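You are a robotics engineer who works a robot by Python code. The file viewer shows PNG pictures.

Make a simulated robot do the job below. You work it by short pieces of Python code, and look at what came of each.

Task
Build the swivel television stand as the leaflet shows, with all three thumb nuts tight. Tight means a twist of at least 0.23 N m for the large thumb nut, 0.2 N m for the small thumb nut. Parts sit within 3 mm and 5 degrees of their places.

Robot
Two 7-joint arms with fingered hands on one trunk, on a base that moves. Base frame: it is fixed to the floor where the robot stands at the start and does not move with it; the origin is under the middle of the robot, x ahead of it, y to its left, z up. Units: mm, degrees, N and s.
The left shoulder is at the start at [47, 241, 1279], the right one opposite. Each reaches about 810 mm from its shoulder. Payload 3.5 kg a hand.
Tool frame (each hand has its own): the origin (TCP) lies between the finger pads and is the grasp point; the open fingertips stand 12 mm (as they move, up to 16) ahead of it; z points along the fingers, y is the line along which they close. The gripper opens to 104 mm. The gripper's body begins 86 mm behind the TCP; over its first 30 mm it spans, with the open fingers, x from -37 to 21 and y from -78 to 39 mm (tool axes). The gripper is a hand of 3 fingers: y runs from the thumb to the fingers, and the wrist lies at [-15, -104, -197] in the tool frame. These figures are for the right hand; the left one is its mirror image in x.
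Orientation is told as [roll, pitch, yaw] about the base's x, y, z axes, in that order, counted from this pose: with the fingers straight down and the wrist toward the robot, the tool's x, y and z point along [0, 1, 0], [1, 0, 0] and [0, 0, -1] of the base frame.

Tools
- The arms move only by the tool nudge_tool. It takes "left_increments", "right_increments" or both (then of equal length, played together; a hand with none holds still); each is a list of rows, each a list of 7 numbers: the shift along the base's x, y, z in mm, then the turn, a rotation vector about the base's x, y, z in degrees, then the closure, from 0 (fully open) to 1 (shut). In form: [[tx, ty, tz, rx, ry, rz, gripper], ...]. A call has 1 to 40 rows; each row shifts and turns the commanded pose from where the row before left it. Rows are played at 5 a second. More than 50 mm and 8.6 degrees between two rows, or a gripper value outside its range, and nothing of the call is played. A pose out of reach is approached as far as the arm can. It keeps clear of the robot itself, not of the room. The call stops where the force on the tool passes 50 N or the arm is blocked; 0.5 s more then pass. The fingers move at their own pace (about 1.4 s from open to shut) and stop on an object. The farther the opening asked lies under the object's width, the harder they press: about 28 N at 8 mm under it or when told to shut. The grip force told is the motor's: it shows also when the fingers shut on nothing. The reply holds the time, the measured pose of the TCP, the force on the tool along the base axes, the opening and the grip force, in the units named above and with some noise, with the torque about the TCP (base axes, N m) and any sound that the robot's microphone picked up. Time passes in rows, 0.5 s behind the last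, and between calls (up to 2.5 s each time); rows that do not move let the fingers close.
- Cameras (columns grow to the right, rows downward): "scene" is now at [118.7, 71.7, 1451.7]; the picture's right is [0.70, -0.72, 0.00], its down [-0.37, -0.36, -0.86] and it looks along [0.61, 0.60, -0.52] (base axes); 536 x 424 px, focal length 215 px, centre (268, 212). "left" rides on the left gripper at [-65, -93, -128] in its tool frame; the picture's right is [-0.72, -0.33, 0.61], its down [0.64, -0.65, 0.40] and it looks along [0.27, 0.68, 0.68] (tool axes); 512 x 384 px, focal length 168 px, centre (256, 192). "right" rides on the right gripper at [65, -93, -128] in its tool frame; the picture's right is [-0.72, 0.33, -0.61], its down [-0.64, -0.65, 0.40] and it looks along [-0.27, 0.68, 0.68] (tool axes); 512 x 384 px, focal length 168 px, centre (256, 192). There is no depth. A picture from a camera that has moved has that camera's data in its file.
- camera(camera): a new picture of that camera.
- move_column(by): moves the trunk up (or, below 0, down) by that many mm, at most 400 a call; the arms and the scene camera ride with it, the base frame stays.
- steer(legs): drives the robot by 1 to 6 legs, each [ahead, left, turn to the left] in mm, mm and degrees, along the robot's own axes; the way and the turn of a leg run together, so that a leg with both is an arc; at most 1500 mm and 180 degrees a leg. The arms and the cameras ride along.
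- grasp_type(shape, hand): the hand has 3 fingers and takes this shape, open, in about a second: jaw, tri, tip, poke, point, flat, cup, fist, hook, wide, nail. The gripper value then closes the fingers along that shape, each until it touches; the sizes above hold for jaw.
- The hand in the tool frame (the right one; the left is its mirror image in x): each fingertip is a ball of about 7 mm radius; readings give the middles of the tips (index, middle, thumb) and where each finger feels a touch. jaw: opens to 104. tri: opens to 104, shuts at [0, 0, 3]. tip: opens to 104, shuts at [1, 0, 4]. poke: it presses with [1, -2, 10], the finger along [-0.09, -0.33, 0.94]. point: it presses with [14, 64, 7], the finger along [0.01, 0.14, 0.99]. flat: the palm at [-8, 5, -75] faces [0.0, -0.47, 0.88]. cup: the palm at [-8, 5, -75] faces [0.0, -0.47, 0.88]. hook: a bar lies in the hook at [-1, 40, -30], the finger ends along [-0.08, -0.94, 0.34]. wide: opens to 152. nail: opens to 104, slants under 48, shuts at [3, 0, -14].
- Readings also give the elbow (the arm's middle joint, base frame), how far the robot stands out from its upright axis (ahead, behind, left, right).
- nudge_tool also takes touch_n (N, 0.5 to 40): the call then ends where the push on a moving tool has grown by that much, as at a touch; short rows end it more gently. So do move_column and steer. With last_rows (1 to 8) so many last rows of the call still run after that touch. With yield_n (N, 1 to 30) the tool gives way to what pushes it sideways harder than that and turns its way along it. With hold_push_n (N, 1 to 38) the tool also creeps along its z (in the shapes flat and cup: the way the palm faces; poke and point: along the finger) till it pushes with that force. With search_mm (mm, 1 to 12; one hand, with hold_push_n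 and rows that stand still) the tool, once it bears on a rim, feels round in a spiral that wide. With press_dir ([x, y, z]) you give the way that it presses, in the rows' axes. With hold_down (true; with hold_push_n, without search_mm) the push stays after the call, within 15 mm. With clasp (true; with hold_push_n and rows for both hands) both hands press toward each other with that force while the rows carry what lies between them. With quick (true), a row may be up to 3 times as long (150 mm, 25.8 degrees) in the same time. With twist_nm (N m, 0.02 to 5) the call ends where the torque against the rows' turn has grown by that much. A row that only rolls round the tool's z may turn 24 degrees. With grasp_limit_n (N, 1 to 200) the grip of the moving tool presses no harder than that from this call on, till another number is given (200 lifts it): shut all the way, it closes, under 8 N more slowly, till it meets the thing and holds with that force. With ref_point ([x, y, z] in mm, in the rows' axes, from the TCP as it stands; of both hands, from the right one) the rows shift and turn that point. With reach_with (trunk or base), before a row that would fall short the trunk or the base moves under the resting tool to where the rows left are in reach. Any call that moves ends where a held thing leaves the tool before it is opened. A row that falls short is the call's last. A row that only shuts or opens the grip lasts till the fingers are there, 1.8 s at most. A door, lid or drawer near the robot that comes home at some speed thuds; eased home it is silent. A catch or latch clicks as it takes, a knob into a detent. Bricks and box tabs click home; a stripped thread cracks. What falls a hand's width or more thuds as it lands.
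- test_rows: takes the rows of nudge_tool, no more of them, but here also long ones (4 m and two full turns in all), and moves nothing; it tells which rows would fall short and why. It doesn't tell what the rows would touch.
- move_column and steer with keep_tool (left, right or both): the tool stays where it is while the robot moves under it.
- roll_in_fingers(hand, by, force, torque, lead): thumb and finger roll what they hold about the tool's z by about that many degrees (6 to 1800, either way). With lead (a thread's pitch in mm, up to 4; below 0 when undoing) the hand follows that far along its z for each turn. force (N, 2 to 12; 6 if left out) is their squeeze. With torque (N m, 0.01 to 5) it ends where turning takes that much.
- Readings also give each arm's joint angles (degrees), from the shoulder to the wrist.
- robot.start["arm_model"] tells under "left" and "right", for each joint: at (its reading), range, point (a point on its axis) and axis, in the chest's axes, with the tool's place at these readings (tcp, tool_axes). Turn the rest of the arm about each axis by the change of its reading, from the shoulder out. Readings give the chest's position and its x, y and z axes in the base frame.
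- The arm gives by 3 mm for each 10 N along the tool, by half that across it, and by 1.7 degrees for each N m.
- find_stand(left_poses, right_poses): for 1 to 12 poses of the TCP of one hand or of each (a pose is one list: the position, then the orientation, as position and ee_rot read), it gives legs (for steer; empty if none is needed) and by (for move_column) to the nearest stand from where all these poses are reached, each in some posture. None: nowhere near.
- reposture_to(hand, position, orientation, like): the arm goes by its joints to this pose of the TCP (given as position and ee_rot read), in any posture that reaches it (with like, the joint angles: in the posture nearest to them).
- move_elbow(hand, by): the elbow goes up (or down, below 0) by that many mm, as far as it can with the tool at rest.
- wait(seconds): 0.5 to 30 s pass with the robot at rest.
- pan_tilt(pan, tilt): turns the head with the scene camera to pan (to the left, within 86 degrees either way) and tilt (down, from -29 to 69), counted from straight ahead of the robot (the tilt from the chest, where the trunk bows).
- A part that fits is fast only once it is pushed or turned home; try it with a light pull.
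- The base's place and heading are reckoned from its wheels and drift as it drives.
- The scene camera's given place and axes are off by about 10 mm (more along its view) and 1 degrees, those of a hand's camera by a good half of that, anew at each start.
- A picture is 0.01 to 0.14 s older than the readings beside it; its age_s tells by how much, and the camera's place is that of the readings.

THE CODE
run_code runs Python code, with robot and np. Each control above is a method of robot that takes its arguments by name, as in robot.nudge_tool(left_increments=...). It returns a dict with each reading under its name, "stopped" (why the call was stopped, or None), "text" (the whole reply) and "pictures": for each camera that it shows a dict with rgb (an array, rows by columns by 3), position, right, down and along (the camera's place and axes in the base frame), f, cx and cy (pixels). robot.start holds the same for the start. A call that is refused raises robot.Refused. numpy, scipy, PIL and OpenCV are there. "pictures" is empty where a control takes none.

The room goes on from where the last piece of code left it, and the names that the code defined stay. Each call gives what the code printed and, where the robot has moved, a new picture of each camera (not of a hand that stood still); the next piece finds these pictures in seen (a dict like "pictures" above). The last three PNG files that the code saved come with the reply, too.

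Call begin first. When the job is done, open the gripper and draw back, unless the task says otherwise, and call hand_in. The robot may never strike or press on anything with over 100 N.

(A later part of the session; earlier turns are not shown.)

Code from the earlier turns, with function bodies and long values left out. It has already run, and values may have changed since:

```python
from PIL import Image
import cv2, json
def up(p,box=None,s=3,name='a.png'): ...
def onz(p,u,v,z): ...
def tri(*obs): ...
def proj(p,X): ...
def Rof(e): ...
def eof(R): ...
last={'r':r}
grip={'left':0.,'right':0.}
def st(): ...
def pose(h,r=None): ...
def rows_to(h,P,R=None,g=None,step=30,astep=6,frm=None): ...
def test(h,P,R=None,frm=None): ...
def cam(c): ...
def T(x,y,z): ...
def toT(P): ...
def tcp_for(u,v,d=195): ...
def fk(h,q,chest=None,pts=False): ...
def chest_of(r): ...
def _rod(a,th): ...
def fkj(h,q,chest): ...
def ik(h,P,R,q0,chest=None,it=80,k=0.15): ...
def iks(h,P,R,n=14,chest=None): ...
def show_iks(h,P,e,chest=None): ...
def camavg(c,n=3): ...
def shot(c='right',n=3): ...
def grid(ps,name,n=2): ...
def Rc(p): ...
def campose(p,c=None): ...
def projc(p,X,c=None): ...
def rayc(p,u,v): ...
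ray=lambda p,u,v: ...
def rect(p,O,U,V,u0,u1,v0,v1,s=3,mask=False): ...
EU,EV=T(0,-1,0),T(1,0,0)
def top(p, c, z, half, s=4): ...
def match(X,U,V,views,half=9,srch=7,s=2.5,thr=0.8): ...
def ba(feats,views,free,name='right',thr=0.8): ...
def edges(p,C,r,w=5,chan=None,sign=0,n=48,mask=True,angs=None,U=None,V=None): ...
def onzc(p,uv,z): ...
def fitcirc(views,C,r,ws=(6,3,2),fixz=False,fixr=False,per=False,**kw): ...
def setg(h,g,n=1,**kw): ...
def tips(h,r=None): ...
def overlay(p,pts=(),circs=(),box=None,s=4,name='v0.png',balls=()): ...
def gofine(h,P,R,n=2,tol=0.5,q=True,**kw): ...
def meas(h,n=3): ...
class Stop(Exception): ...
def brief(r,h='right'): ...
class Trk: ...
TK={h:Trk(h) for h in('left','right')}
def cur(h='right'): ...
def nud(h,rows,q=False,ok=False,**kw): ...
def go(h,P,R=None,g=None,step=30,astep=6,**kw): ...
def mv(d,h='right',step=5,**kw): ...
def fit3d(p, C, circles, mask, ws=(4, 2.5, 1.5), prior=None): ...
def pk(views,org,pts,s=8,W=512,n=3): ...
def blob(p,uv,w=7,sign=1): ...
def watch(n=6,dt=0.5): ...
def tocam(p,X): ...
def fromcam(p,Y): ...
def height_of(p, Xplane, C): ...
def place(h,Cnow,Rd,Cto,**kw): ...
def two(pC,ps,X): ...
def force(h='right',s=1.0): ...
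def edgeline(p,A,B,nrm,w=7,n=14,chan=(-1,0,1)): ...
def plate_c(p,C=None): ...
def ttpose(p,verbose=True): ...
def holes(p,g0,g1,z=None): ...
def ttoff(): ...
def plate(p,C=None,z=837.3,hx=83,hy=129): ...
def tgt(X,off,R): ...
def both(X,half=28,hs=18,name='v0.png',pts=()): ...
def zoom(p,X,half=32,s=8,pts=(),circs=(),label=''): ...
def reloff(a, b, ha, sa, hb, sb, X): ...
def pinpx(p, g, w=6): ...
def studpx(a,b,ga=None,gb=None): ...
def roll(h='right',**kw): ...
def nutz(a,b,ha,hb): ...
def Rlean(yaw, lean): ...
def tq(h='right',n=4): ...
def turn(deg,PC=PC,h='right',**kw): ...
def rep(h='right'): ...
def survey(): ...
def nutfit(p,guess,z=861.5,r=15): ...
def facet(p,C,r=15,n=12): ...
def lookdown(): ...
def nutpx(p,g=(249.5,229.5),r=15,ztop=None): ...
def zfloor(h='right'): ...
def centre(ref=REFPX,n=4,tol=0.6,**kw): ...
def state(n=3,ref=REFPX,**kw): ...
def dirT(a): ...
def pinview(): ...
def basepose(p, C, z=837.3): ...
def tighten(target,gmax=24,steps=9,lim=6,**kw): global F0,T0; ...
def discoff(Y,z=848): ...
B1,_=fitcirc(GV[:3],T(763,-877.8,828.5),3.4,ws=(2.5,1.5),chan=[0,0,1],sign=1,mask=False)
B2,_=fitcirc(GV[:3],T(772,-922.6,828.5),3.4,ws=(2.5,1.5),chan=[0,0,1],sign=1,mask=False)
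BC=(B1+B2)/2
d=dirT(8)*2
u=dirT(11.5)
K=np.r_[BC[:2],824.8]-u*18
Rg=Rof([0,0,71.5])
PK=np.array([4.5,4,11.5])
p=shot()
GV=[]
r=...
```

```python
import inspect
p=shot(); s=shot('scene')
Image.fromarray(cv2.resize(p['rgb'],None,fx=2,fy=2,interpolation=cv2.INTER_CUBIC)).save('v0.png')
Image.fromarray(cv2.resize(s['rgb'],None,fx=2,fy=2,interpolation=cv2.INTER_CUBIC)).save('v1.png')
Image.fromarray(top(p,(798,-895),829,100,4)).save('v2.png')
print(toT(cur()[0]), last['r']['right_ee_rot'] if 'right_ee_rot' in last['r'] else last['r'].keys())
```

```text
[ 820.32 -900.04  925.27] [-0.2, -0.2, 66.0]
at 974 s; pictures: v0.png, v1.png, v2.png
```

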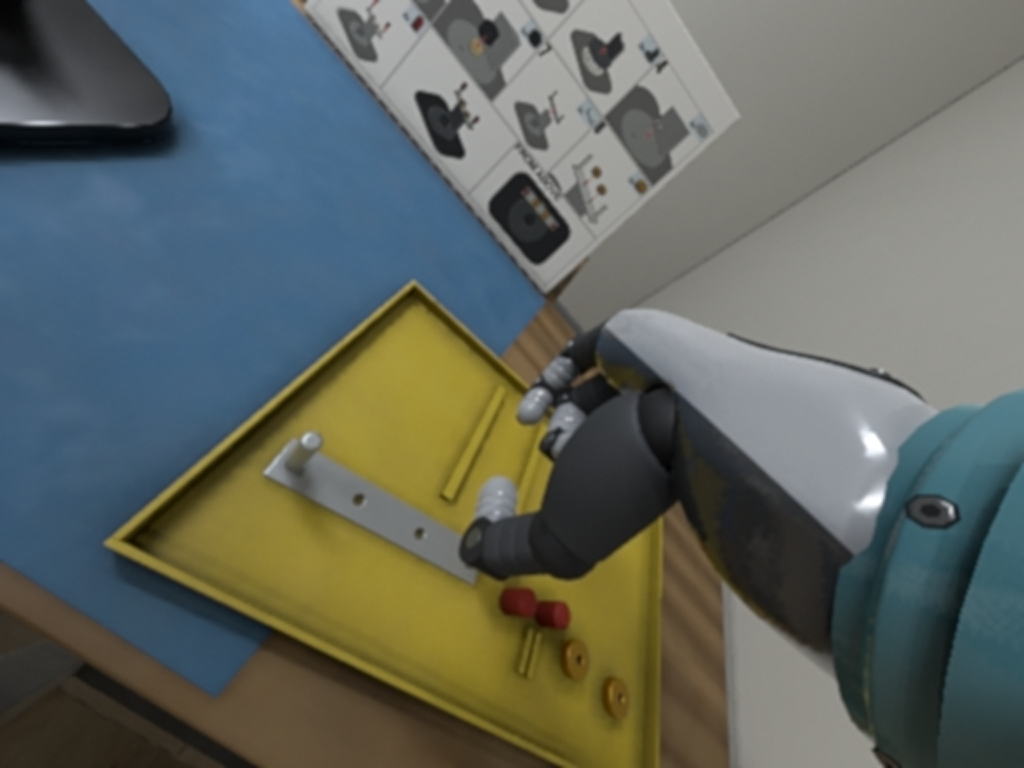

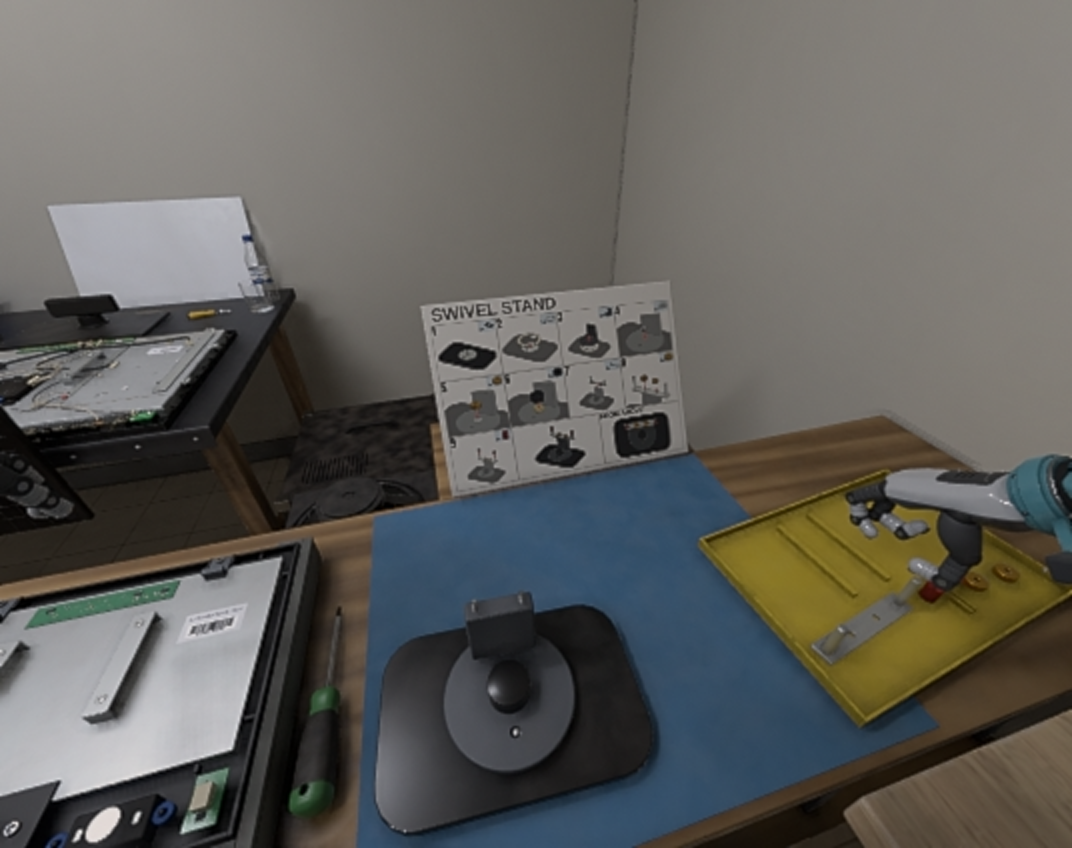

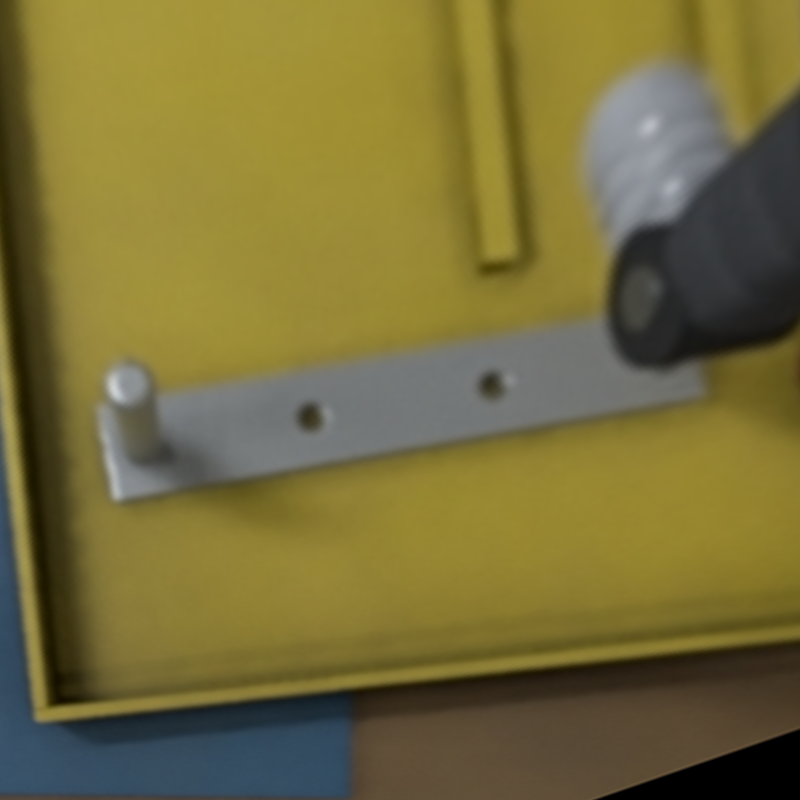

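```python
V=[p]+list(GV[:2])
B1,_=fitcirc(V,T(793.8,-872.6,829),3.4,ws=(2.5,1.5),chan=[0,0,1],sign=1,mask=False,fixz=True,per=True)
B2,_=fitcirc(V,T(801.8,-917.9,829),3.4,ws=(2.5,1.5),chan=[0,0,1],sign=1,mask=False,fixz=True,per=True)
BC=(B1+B2)/2; d=B1-B2; print(toT(BC),np.linalg.norm(d),np.degrees(np.arctan2(d[1],d[0]))-90)
YB=np.degrees(np.arctan2(d[1],d[0]))-90
R=Rof([0,0,YB]); P=tgt(BC,[2,-0.6,0],R); P[2]=860
print(last['r']['right_fingertips'],last['r']['right_grip_width'])
go('right',P,R,step=15)
P[2]=828; go('right',P,R,step=6,touch_n=3)
force()
a,b=both(BC,half=50,hs=30,pts=[B1,B2,BC])
print([toT(x).round(1) for x in tips('right')])
```

```text
circle [ 793.88 -872.53  829.  ] r 3.22 n 144 views 3 mad 0.22
     [ 793.73 -872.47] 3.06 48
     [ 793.85 -872.22] 3.33 48
     [ 794.07 -872.92] 3.3 48
circle [ 801.86 -917.76  829.  ] r 3.05 n 144 views 3 mad 0.26
     [ 801.65 -917.79] 2.92 48
     [ 801.88 -917.44] 3.17 48
     [ 802.06 -918.03] 3.07 48
[ 797.87 -895.14  829.  ] 45.921569606726635 70.01107202906732
[[2.4, 24.2, -14.5], [-8.9, -4.5, -48.1], [1.0, -25.1, -15.0]] 34.7
t 975.7 stop: None | T [ 797.7 -897.3  858.2] rot [0.0, 0.2, 70.0] F [0.8, 1.0, -0.2] Tq [-0.01, 0.01, 0.02] w 34.7 gf 0.1
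t 977.3 stop: None | T [ 799.  -896.4  828.5] rot [0.1, 0.2, 69.9] F [0.1, 0.0, -0.5] Tq [-0.01, 0.01, 0.02] w 34.7 gf 0.1
  F(T) [-0.22  0.09 -0.33] Tq(T) [ 0.01 -0.02  0.  ] pos [ 799.  -896.3  828.7] w 34.7
[array([ 822.5, -889.7,  843.1]), array([ 796.3, -905.9,  876.8]), array([ 774.2, -899.7,  843.8])]
at 978 s; pictures: scene, right, v0.png
```

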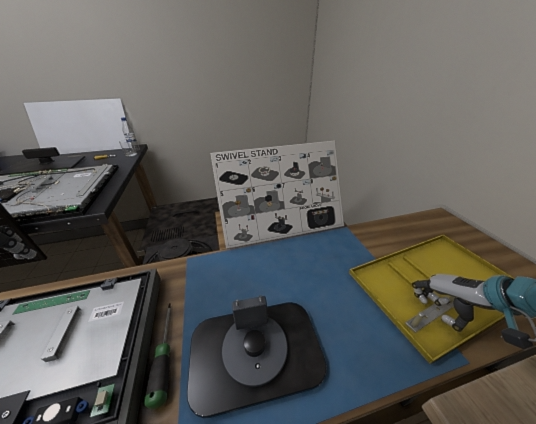

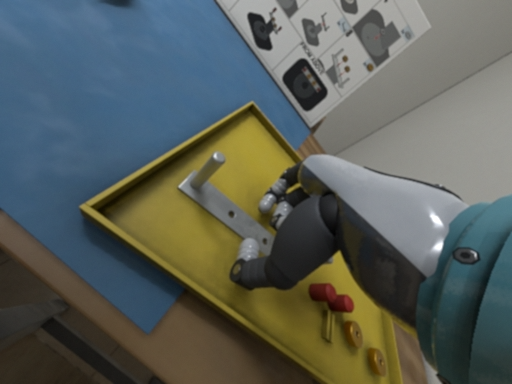

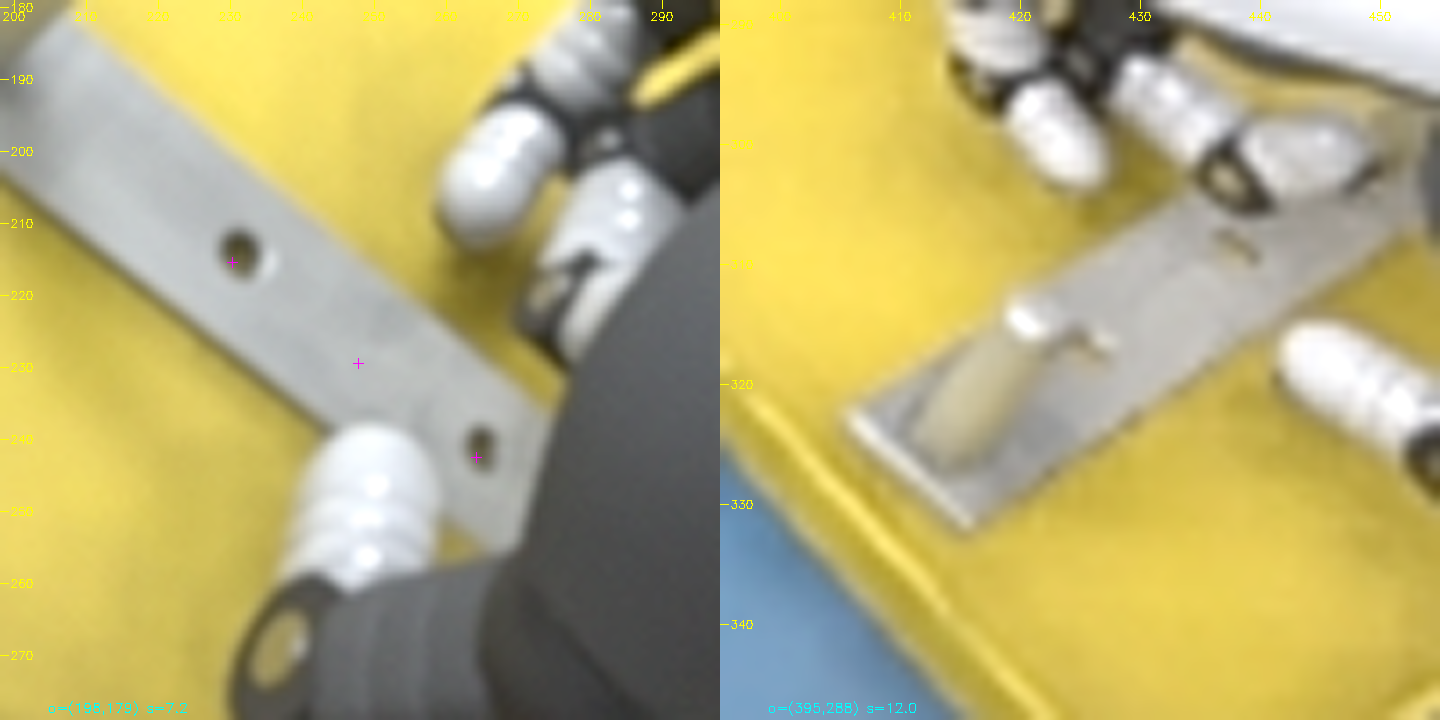

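```python
def holes(p,G1,G2,z):
    H1,_=fitcirc([p],np.r_[G1[:2],z],3.3,ws=(3,2,1.5),chan=[0,0,1],sign=1,mask=False,fixz=True,fixr=True)
    H2,_=fitcirc([p],np.r_[G2[:2],z],3.3,ws=(3,2,1.5),chan=[0,0,1],sign=1,mask=False,fixz=True,fixr=True)
    return H1,H2
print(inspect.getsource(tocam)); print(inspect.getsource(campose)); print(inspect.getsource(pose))
H1,H2=holes(a,B1,B2,829)
P,R=pose('right',a['r'])
print('tool',(H1-P)@R,(H2-P)@R,((H1+H2)/2-P)@R, np.linalg.norm(H1-H2))
```

```text
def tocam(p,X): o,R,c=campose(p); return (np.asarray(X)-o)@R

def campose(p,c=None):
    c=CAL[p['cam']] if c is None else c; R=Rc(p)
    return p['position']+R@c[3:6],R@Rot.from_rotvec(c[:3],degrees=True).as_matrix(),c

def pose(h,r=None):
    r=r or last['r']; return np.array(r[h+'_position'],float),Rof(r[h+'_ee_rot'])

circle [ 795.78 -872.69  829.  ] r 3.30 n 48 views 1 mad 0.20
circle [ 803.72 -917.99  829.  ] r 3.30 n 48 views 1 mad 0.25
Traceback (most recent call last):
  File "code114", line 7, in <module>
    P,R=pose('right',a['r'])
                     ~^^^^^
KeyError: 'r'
at 978 s; pictures: none, as the robot has not moved
```

```python
def toolpose(p):
    # tool pose from the picture's nominal camera data
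    Cn=np.array([[-0.72,0.33,-0.61],[-0.64,-0.65,0.40],[-0.27,0.68,0.68]]).T
    if 'CT' in globals(): Cn,cp=CT
    R=Rc(p)@Cn.T; return p['position']-R@cp,R
# mount from readings (mean over start + now)
Rs=[];ps=[]
for r_,p_ in [(robot.start,robot.start['pictures']['right'])]:
    P_,R_=pose('right',r_); print(R_.T@Rc(p_),(p_['position']-P_)@R_)
r=robot.wait(seconds=0.5); last['r']=r; P_,R_=pose('right',r); print(R_.T@Rc(a),(a['position']-P_)@R_)
print('tool',(H1-P_)@R_,(H2-P_)@R_,((H1+H2)/2-P_)@R_, np.linalg.norm(H1-H2))
print(robot.camera(camera='right').keys())
```

```text
[[-0.72 -0.64 -0.27]
 [ 0.33 -0.65  0.68]
 [-0.62  0.4   0.68]] [  64.06  -92.11 -129.19]
[[-0.72 -0.64 -0.27]
 [ 0.33 -0.65  0.68]
 [-0.62  0.4   0.68]] [  64.65  -91.26 -128.37]
tool [23.79  0.93 -0.26] [-22.19   0.89  -0.34] [ 0.8   0.91 -0.3 ] 45.9861608130715
dict_keys(['stopped', 'text', 'taken', 'pictures'])
at 979 s; pictures: scene
```

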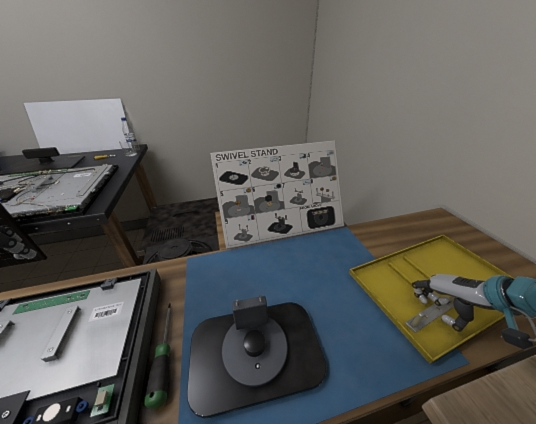

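```python
R=cur()[1]
mv(R@np.array([-1.0,1.3,0])+[0,0,-6],step=3,touch_n=3)
force()
r=nud('right',[[0,0,0,0,0,0,0.67]]*8,hold_push_n=3)
print(r.get('right_touch'))
TK['right'].reset(r)
force()
a,b=both(BC,half=50,hs=30,pts=[B1,B2,BC])
H1,H2=holes(a,B1,B2,829); P_,R_=pose('right'); print('tool',(H1-P_)@R_,(H2-P_)@R_,((H1+H2)/2-P_)@R_)
```

```text
t 979.8 stop: None | T [ 802.1 -897.7  821.4] rot [0.1, 0.3, 70.0] F [-0.4, -0.6, 0.1] Tq [0.03, 0.01, -0.02] w 34.7 gf 0.0
  F(T) [ 0.19  0.03 -0.18] Tq(T) [-0.01  0.02  0.01] pos [ 802.1 -897.8  821.8] w 34.7
t 982.9 stop: None | T [ 802.2 -896.6  818.2] rot [0.0, 0.0, 70.0] F [0.2, -0.5, 4.1] Tq [0.08, -0.01, -0.02] w 33.5 gf 0.0
   extra {'right_mean force': [0.05, -0.11, 1.96], 'right_touch': [[4.9, 19.9, -6.2], None, None]}
[[4.9, 19.9, -6.2], None, None]
  F(T) [-0.55 -0.07  3.99] Tq(T) [ 0.   -0.08  0.01] pos [ 802.1 -896.6  818.3] w 33.5
circle [ 795.17 -873.12  829.  ] r 3.30 n 48 views 1 mad 0.19
circle [ 803.07 -918.45  829.  ] r 3.30 n 48 views 1 mad 0.31
tool [ 24.32  -2.68 -10.7 ] [-21.7   -2.78 -10.7 ] [  1.31  -2.73 -10.7 ]
at 984 s; pictures: scene, right, v0.png
```

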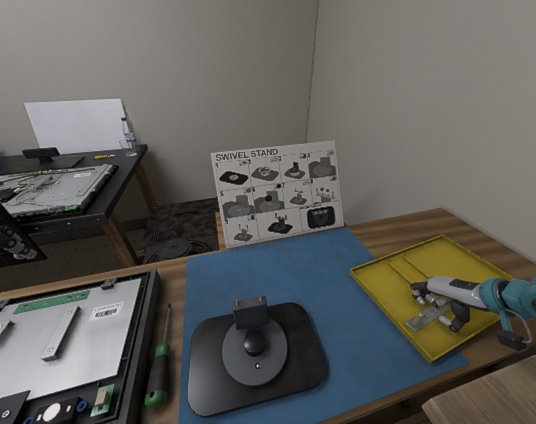

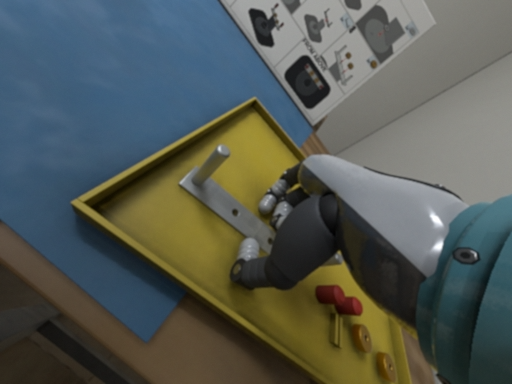

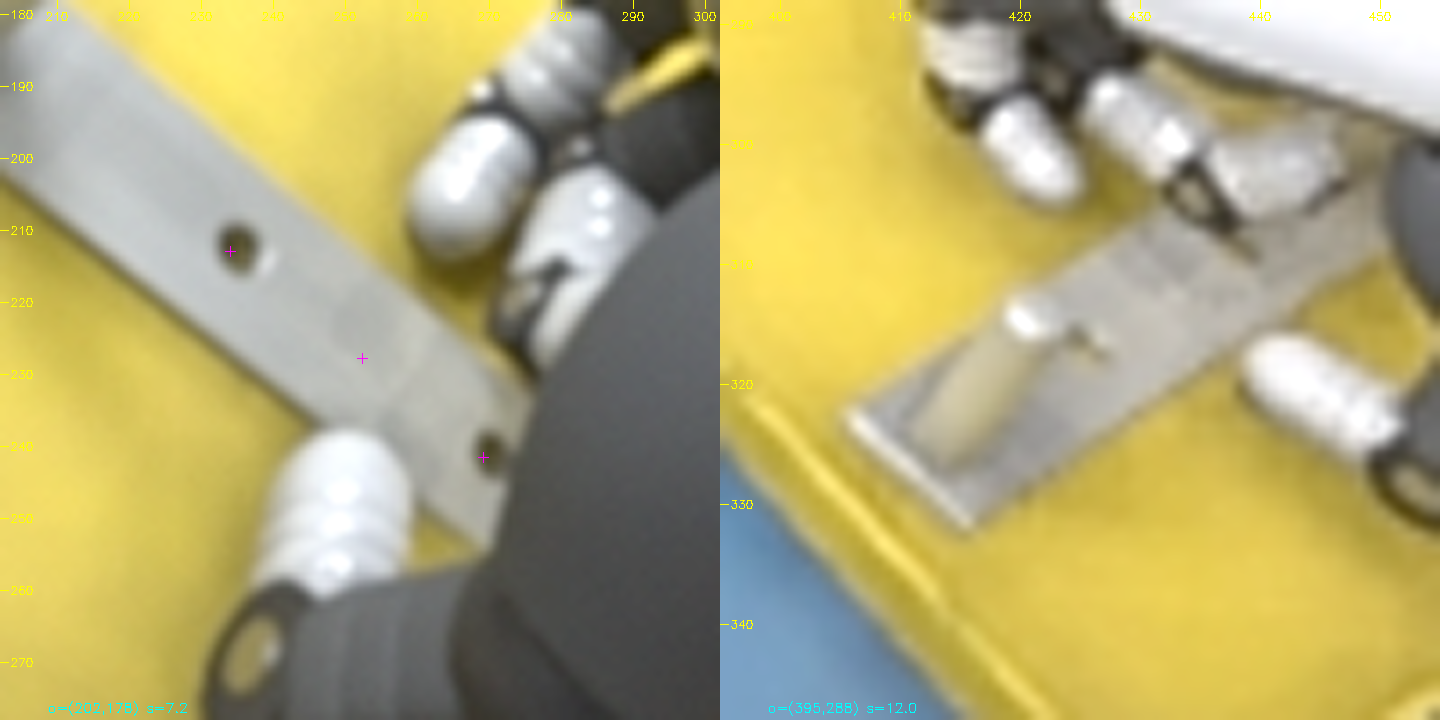

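```python
r=nud('right',[[0,0,0,0,0,0,1.0]]*6,hold_push_n=3,grasp_limit_n=5)
print(r.get('right_touch'),r['right_fingertips'])
TK['right'].reset(r)
force()
a0=shot()
r=nud('right',[[0,0,4,0,0,0,1.0]]*2,ok=True)
print(r.get('right_touch'),r['right_fingertips'])
force()
a,b=both(BC,half=70,hs=30)
grid([zoom(a0,BC,70,720/140),zoom(a,BC,70,720/140)],'v1.png')
```

```text
t 986.2 stop: None | T [ 799.6 -897.4  817.7] rot [-0.1, 0.3, 70.0] F [0.5, -0.4, 2.6] Tq [0.0, 0.0, 0.01] w 20.1 gf 5.2
   extra {'right_mean force': [-0.13, -0.51, 3.45], 'right_touch': [[0.1, 10.9, -9.2], None, [-0.3, -15.6, -9.0]]}
[[0.1, 10.9, -9.2], None, [-0.3, -15.6, -9.0]] [[2.3, 15.3, -14.7], [-8.4, -3.1, -56.6], [2.3, -20.6, -14.2]]
  F(T) [-0.67 -0.49  2.72] Tq(T) [ 0.05 -0.01  0.03] pos [ 799.6 -897.4  817.7] w 20.1
t 988.1 stop: None | T [ 800.7 -897.3  823.7] rot [0.0, 0.3, 70.0] F [-0.4, -0.7, -0.4] Tq [-0.03, 0.0, -0.02] w 19.5 gf 4.5
   extra {'right_touch': [[-0.8, 8.8, -7.8], None, [-2.0, -14.9, -8.4]]}
[[-0.8, 8.8, -7.8], None, [-2.0, -14.9, -8.4]] [[2.7, 13.8, -14.2], [-8.8, -3.0, -56.1], [2.3, -20.6, -14.2]]
  F(T) [ 0.28  0.02 -1.49] Tq(T) [ 0.02 -0.02  0.  ] pos [ 800.7 -897.3  824.2] w 19.3
at 989 s; pictures: scene, right, v0.png, v1.png
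```

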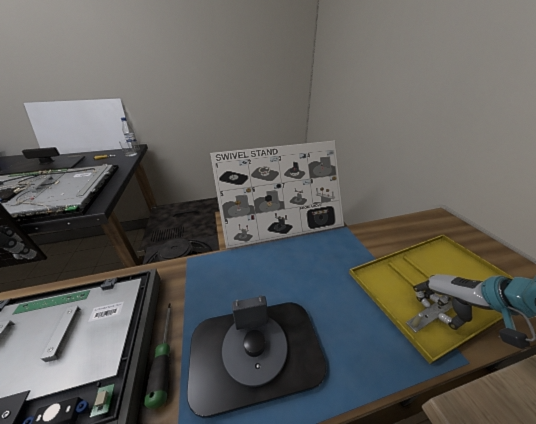

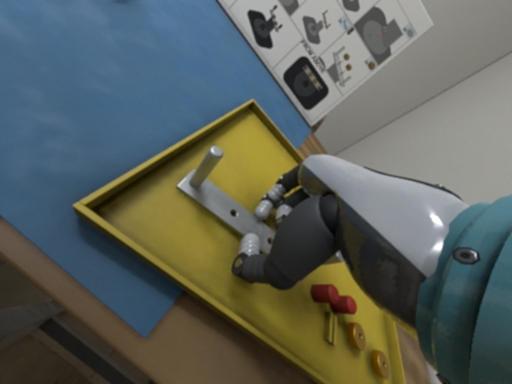

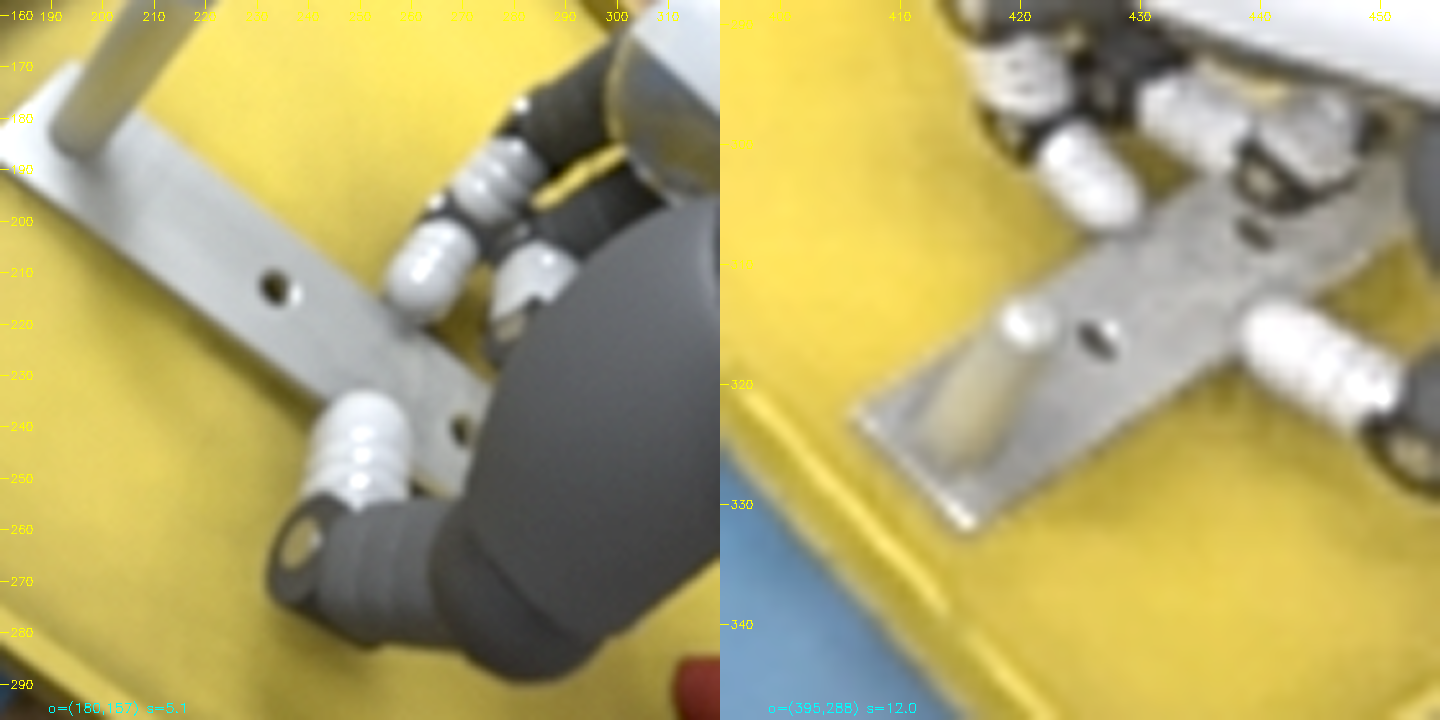

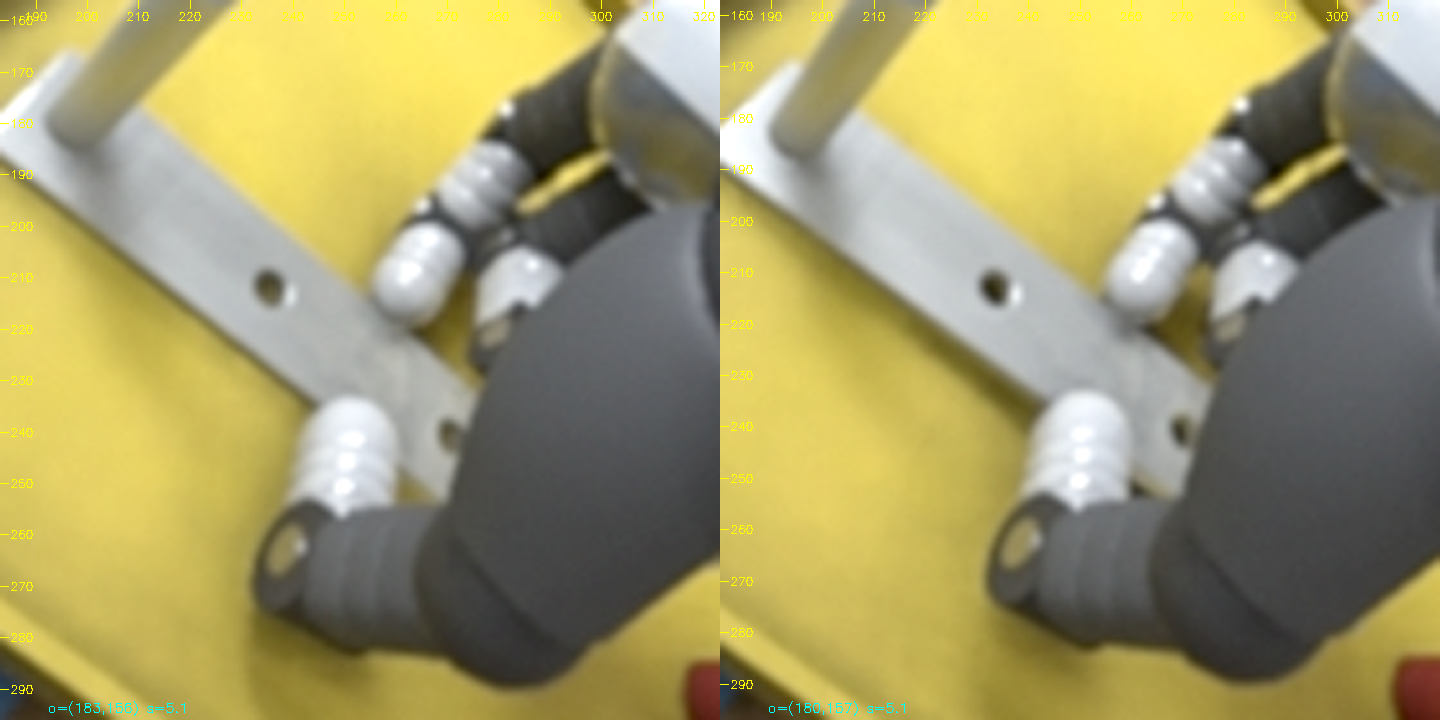

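```python
def shift(p0,p1,uv,w=10):
    g0=p0['rgb'].astype(np.float32).mean(2); g1=p1['rgb'].astype(np.float32).mean(2)
    u,v=map(int,uv); t=g0[v-w:v+w,u-w:u+w]; m=8
    s=cv2.matchTemplate(g1[v-w-m:v+w+m,u-w-m:u+w+m],t,cv2.TM_CCOEFF_NORMED); j,i=np.unravel_index(s.argmax(),s.shape)
    f=lambda a,b,c:0.5*(a-c)/(a-2*b+c)
    try: return np.array([i-m+f(*s[j,i-1:i+2]),j-m+f(*s[j-1:j+2,i])]).round(2),round(float(s.max()),2)
    except Exception: return np.array([i-m,j-m]),float(s.max())
FE={'posttop':(219,152),'endcorner':(183,186),'postbase':(198,183),'hole1':(236,212),'hole2':(269,241)}
for k,uv in FE.items(): print(k,shift(a0,a,uv,6 if 'hole' in k else 8))
P_,R_=pose('right')
for X in [(66,-2,-52),(76,-14,-11),(66,-2,-11),(24,-2,-11),(-22,-2,-11)]:
    X=np.array(X,float); u=projc(a,P_+R_@X); print(X,u.round(1),'per mm z',(projc(a,P_+R_@(X+[0,0,1]))-u).round(2),'x',(projc(a,P_+R_@(X+[1,0,0]))-u).round(2),'y',(projc(a,P_+R_@(X+[0,1,0]))-u).round(2))
grid([zoom(a0,(225,195),60,6),zoom(a,(225,195),60,6)],'v1.png')
```

```text
posttop (array([-7.05,  2.25]), 0.97)
endcorner (array([-2.22,  3.38]), 0.97)
postbase (array([-3.01,  2.34]), 0.98)
hole1 (array([-2.05,  1.21]), 0.99)
hole2 (array([-0.53,  0.26]), 0.96)
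[ 66.  -2. -52.] [224.6 154.2] per mm z [-0.72  0.8 ] x [-1.12 -1.03] y [ 0.65 -0.72]
[ 76. -14. -11.] [181.8 181.8] per mm z [-0.41  0.56] x [-1.07 -0.85] y [ 0.79 -0.78]
[ 66.  -2. -11.] [200.5 180.9] per mm z [-0.47  0.52] x [-0.95 -0.78] y [ 0.64 -0.71]
[ 24.  -2. -11.] [237.4 211.2] per mm z [-0.6   0.35] x [-0.81 -0.67] y [ 0.43 -0.79]
[-22.  -2. -11.] [272.  239.6] per mm z [-0.69  0.21] x [-0.69 -0.57] y [ 0.26 -0.85]
at 989 s; pictures: v1.png
```

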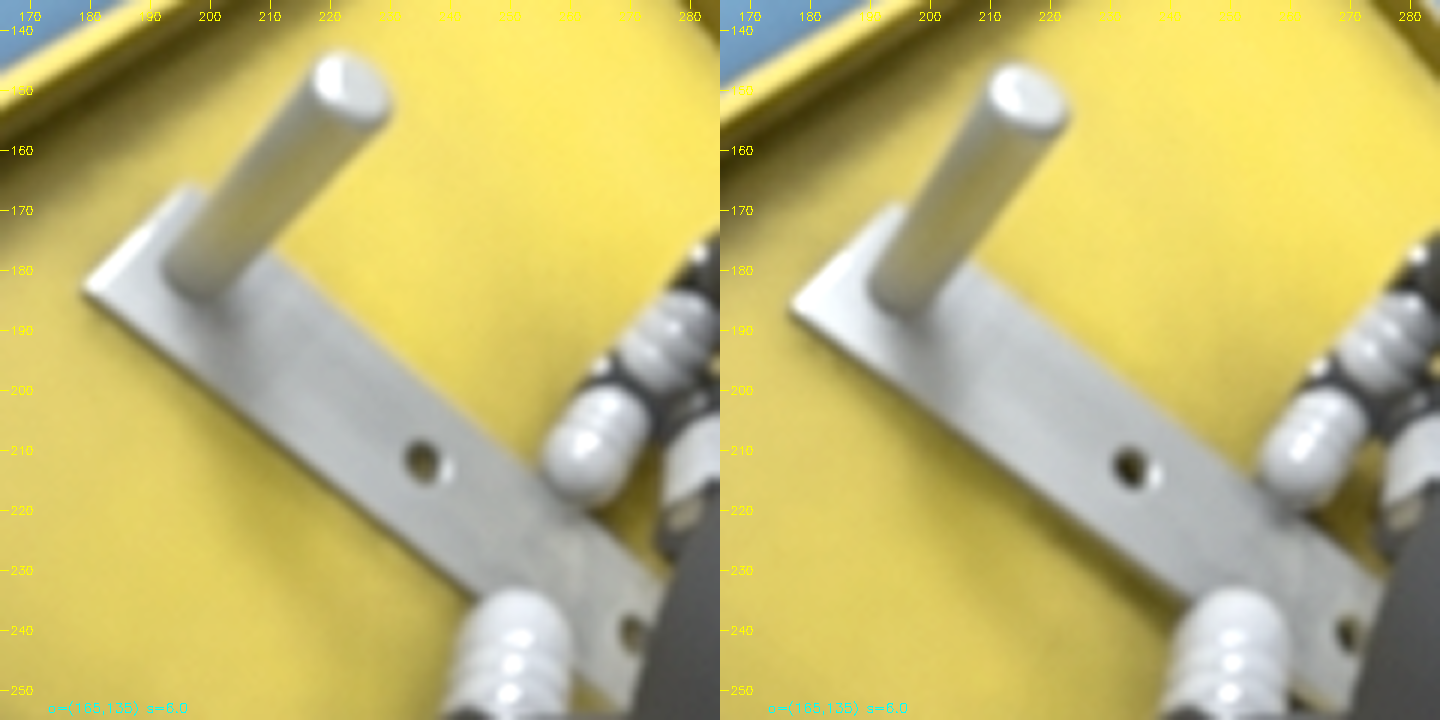

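```python
r=nud('right',[[0,0,-2,0,0,0,1.0]]*2,ok=True,q=True)
r=nud('right',[[0,0,0,0,0,0,1.0]]*6,hold_push_n=2); TK['right'].reset(r)
r=nud('right',[[0,0,0,0,0,0,1.0]]*5,hold_push_n=2,grasp_limit_n=12); TK['right'].reset(r)
print(r.get('right_touch'),r['right_fingertips'])
a0=shot()
r=nud('right',[[0,0,2,0,0,0,1.0]]*4,ok=True)
print(r.get('right_touch'),r['right_fingertips'])
force()
a=shot()
for k,uv in FE.items(): print(k,shift(a0,a,uv,6 if 'hole' in k else 8))
force(s=3)
a2=shot()
for k,uv in FE.items(): print(k,shift(a0,a2,uv,6 if 'hole' in k else 8))
grid([zoom(a0,(235,205),70,720/140),zoom(a2,(235,205),70,720/140)],'v1.png')
```

```text
t 991.1 stop: None | T [ 801.6 -898.7  819.9] rot [0.0, 0.3, 70.0] F [0.8, -0.4, 0.8] Tq [0.0, -0.01, 0.0] w 19.1 gf 5.5
   extra {'right_mean force': [-0.27, -0.35, -0.18], 'right_touch': [[-1.2, 8.9, -7.6], None, [-1.6, -14.9, -8.1]]}
t 992.3 stop: None | T [ 800.7 -898.3  820.4] rot [0.0, 0.4, 70.0] F [0.4, -0.4, -0.4] Tq [-0.04, 0.01, 0.02] w 16.9 gf 12.0
   extra {'right_mean force': [-0.2, -0.7, 1.19], 'right_touch': [[-0.8, 10.1, -6.7], None, [-1.6, -13.6, -6.8]]}
[[-0.8, 10.1, -6.7], None, [-1.6, -13.6, -6.8]] [[2.9, 14.6, -12.8], [-9.1, -2.9, -58.1], [2.9, -19.1, -14.0]]
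t 993.4 stop: None | T [ 800.9 -896.9  827.5] rot [-0.1, 0.4, 70.0] F [1.1, -0.2, -2.1] Tq [0.0, -0.02, -0.01] w 16.9 gf 12.1
   extra {'right_touch': [[-2.1, 10.3, -7.4], None, [-1.0, -14.3, -7.7]]}
[[-2.1, 10.3, -7.4], None, [-1.0, -14.3, -7.7]] [[2.9, 14.6, -12.8], [-9.1, -2.9, -58.1], [2.6, -19.6, -14.0]]
  F(T) [ 0.08 -0.13 -1.37] Tq(T) [ 0.01 -0.04  0.01] pos [ 801.2 -897.   827.5] w 15.8
posttop (array([-8,  4]), 0.7767429351806641)
endcorner (array([-3.37,  6.31]), 0.95)
postbase (array([-4.44,  4.35]), 0.97)
hole1 (array([-1.5 ,  1.82]), 0.94)
hole2 (array([ 1.02, -1.14]), 0.96)
  F(T) [ 0.05 -0.07 -1.34] Tq(T) [0.01 0.01 0.02] pos [ 801.2 -896.9  827.5] w 15.8
posttop (array([-8,  4]), 0.7804835438728333)
endcorner (array([-3.34,  6.28]), 0.95)
postbase (array([-4.44,  4.34]), 0.97)
hole1 (array([-1.49,  1.8 ]), 0.94)
hole2 (array([ 1.02, -1.14]), 0.96)
at 997 s; pictures: scene, right, v1.png
```

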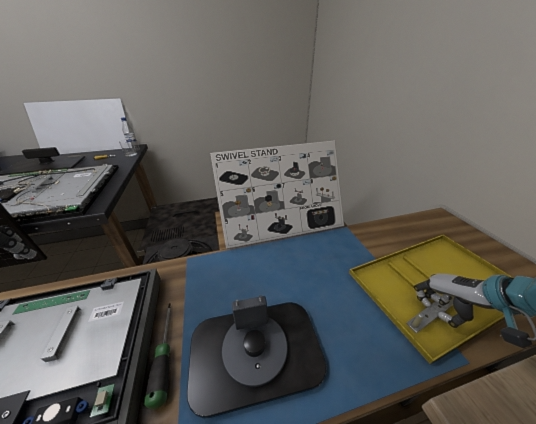

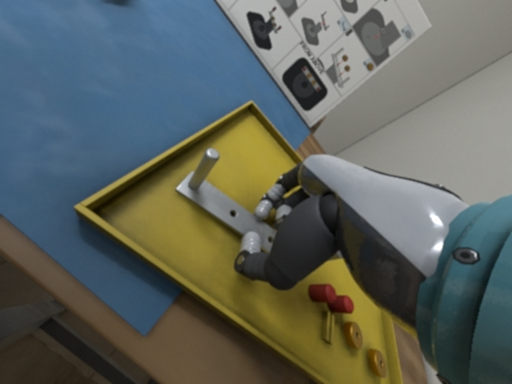

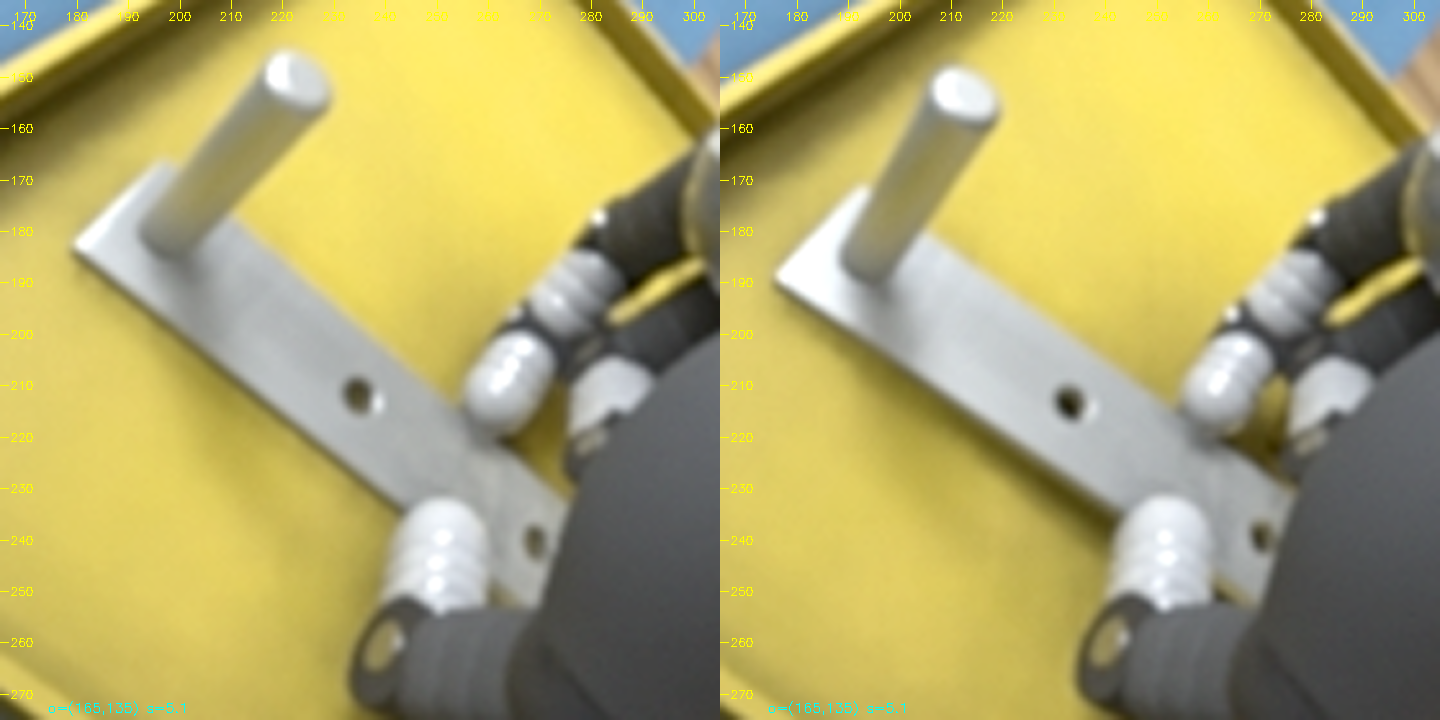

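```python
ims=[top(q,(865,-950),828.5,75,5) for q in (p,GV[0],GV[1])]
grid(ims,'v0.png',3)
for q in (p,GV[0],GV[1]): print(toT(campose(q)[0]).round(0))
```

```text
[ 723. -843. 1058.]
[ 792. -876. 1056.]
[ 787. -867. 1057.]
at 997 s; pictures: none, as the robot has not moved
```

View v0.png

```text
The path v0.png is not an absolute path, it should start with `/`. Maybe you meant /v0.png?
```

```python
grid([top(q,(865,-950),828.5,70,4) for q in (p,GV[0],GV[1])],'rails.png',3)
import os; print(os.getcwd())
```

```text
/workdir/runs/start0
at 997 s; pictures: rails.png
```

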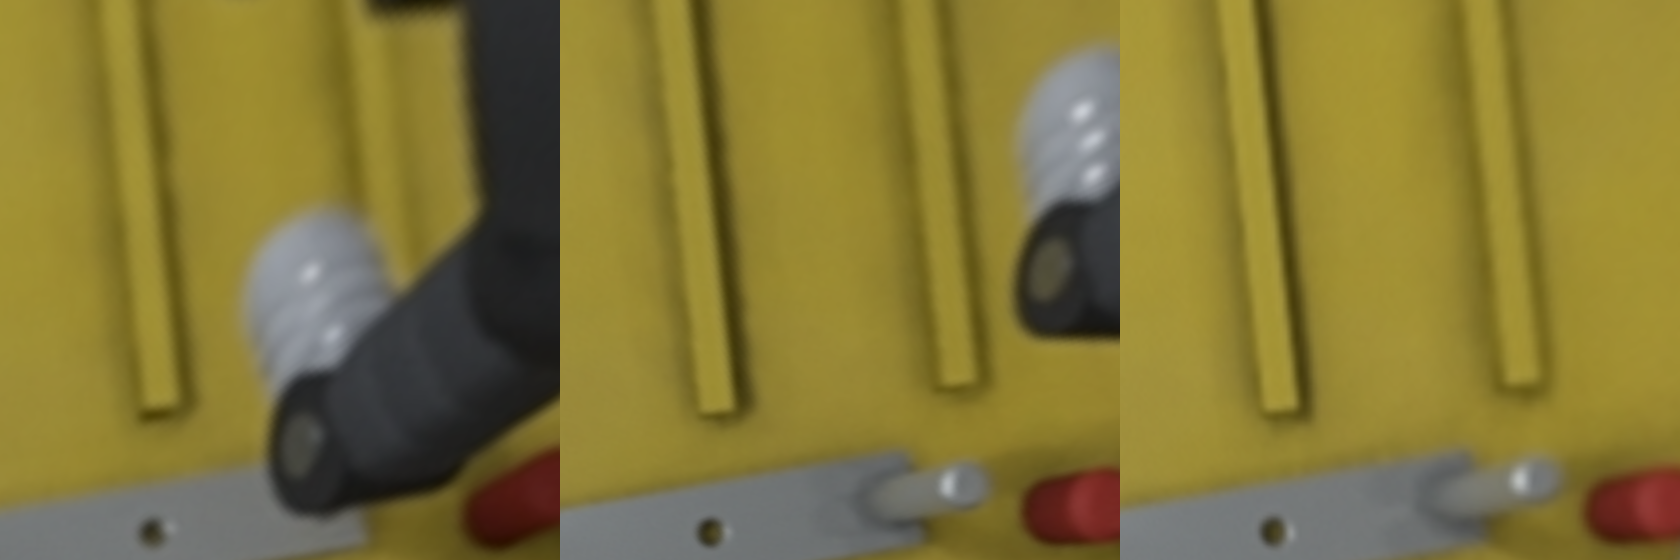

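```python
r=mv([0,0,9.5],step=2,ok=True)
print(r.get('right_touch'))
a=shot(n=1)
P,R=cur(); Pt=toT(P); print(Pt)
R2=Rof([0,0,66])
go('right',T(868,-897,Pt[2]),R2,step=4,astep=1,touch_n=3)
force()
a1=shot(n=1); b1=shot('scene',2)
grid([zoom(a,(235,205),80,4.5),zoom(a1,(235,205),80,4.5)],'v1.png')
```

```text
t 998.7 stop: None | T [ 800.8 -897.1  837. ] rot [-0.1, 0.3, 70.0] F [-0.2, 0.1, -1.6] Tq [0.04, -0.02, 0.0] w 15.8 gf 12.3
   extra {'right_touch': [[-2.0, 10.8, -7.0], None, [-2.0, -13.3, -7.2]]}
[[-2.0, 10.8, -7.0], None, [-2.0, -13.3, -7.2]]
[ 800.83 -897.41  837.3 ]
t 1002.5 stop: None | T [ 867.5 -897.8  837.1] rot [0.6, -0.1, 65.8] F [-0.1, 0.3, -1.3] Tq [0.02, -0.02, 0.0] w 15.8 gf 12.4
   extra {'right_touch': [[-1.9, 10.9, -7.0], None, [-2.5, -12.9, -7.2]]}
  F(T) [-0.04  0.14 -1.28] Tq(T) [-0.02 -0.01  0.01] pos [ 867.4 -898.   837. ] w 15.8
at 1004 s; pictures: scene, right, v1.png
```

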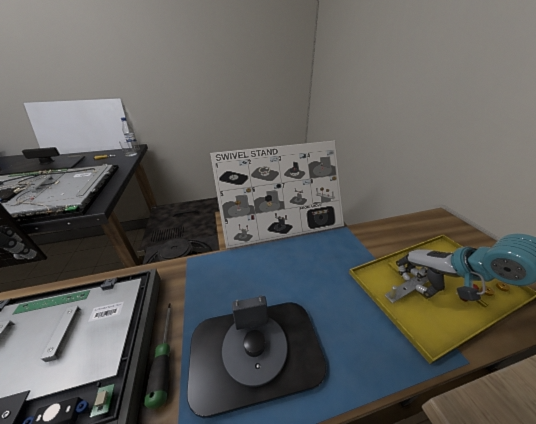

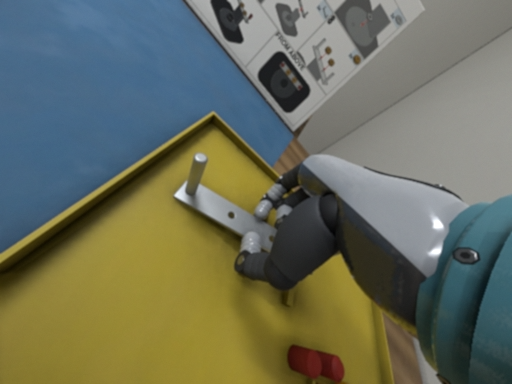

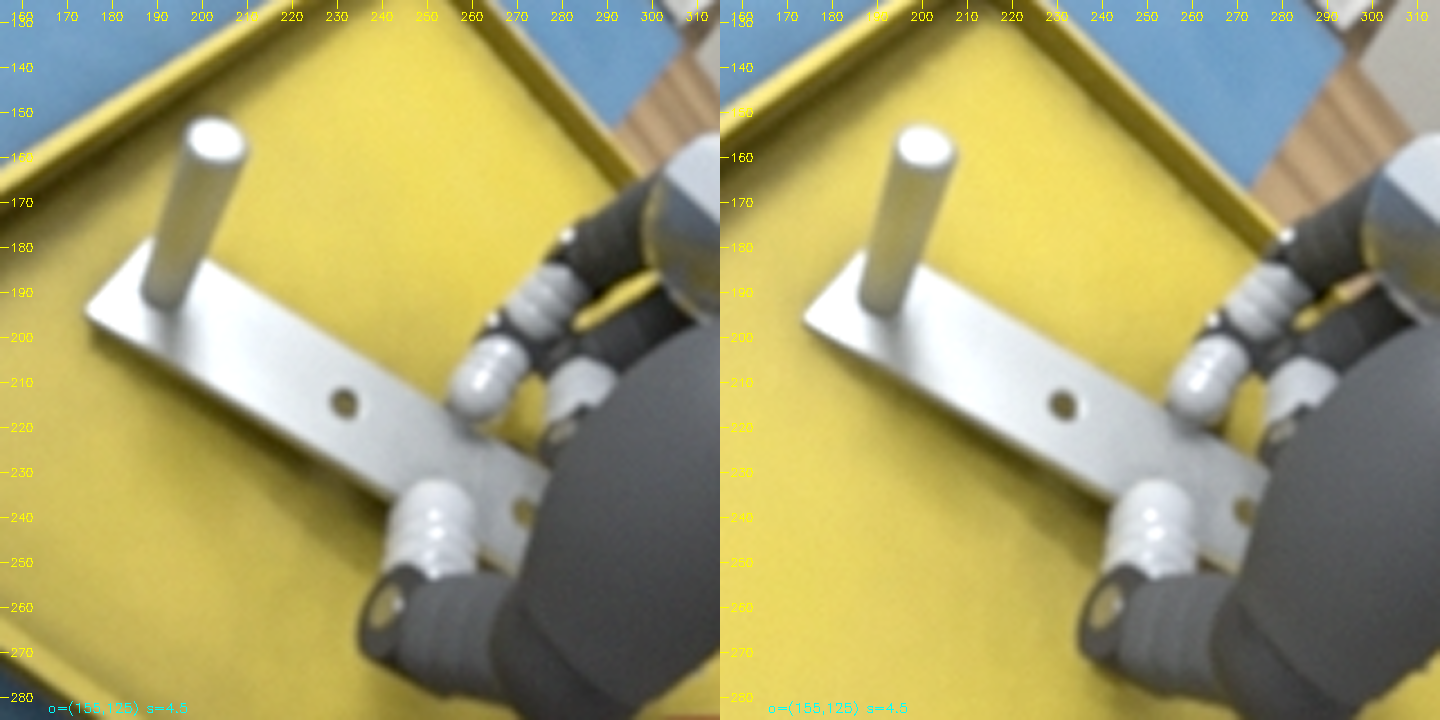

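```python
Pt=toT(cur()[0])
go('right',T(871,-945,Pt[2]),R2,step=4,astep=1,touch_n=3)
force()
a=shot(n=1)
mv([0,0,-8],step=2,touch_n=3); force()
a1=shot(n=2); b1=shot('scene',3)
grid([zoom(a,(235,225),80,4.5),zoom(a1,(235,225),80,4.5)],'v1.png')
```

```text
t 1006.4 stop: None | T [ 871.5 -946.7  836.7] rot [0.0, 0.0, 65.9] F [-0.2, -0.5, -1.3] Tq [-0.02, 0.01, 0.0] w 15.8 gf 12.6
   extra {'right_touch': [[-2.3, 11.5, -6.8], None, [-1.4, -13.1, -7.6]]}
  F(T) [-0.18 -0.19 -1.32] Tq(T) [-0.01 -0.01  0.  ] pos [ 871.5 -946.8  837.2] w 15.7
t 1008.7 stop: None | T [ 870.3 -947.4  829.7] rot [0.1, -0.1, 65.8] F [0.7, 0.3, -1.8] Tq [0.0, 0.03, -0.02] w 15.8 gf 11.6
   extra {'right_touch': [[-0.6, 10.9, -6.8], None, [-2.3, -13.8, -7.3]]}
  F(T) [ 0.1   0.05 -0.98] Tq(T) [0. 0. 0.] pos [ 870.3 -947.4  829.8] w 15.7
at 1010 s; pictures: scene, right, v1.png
```

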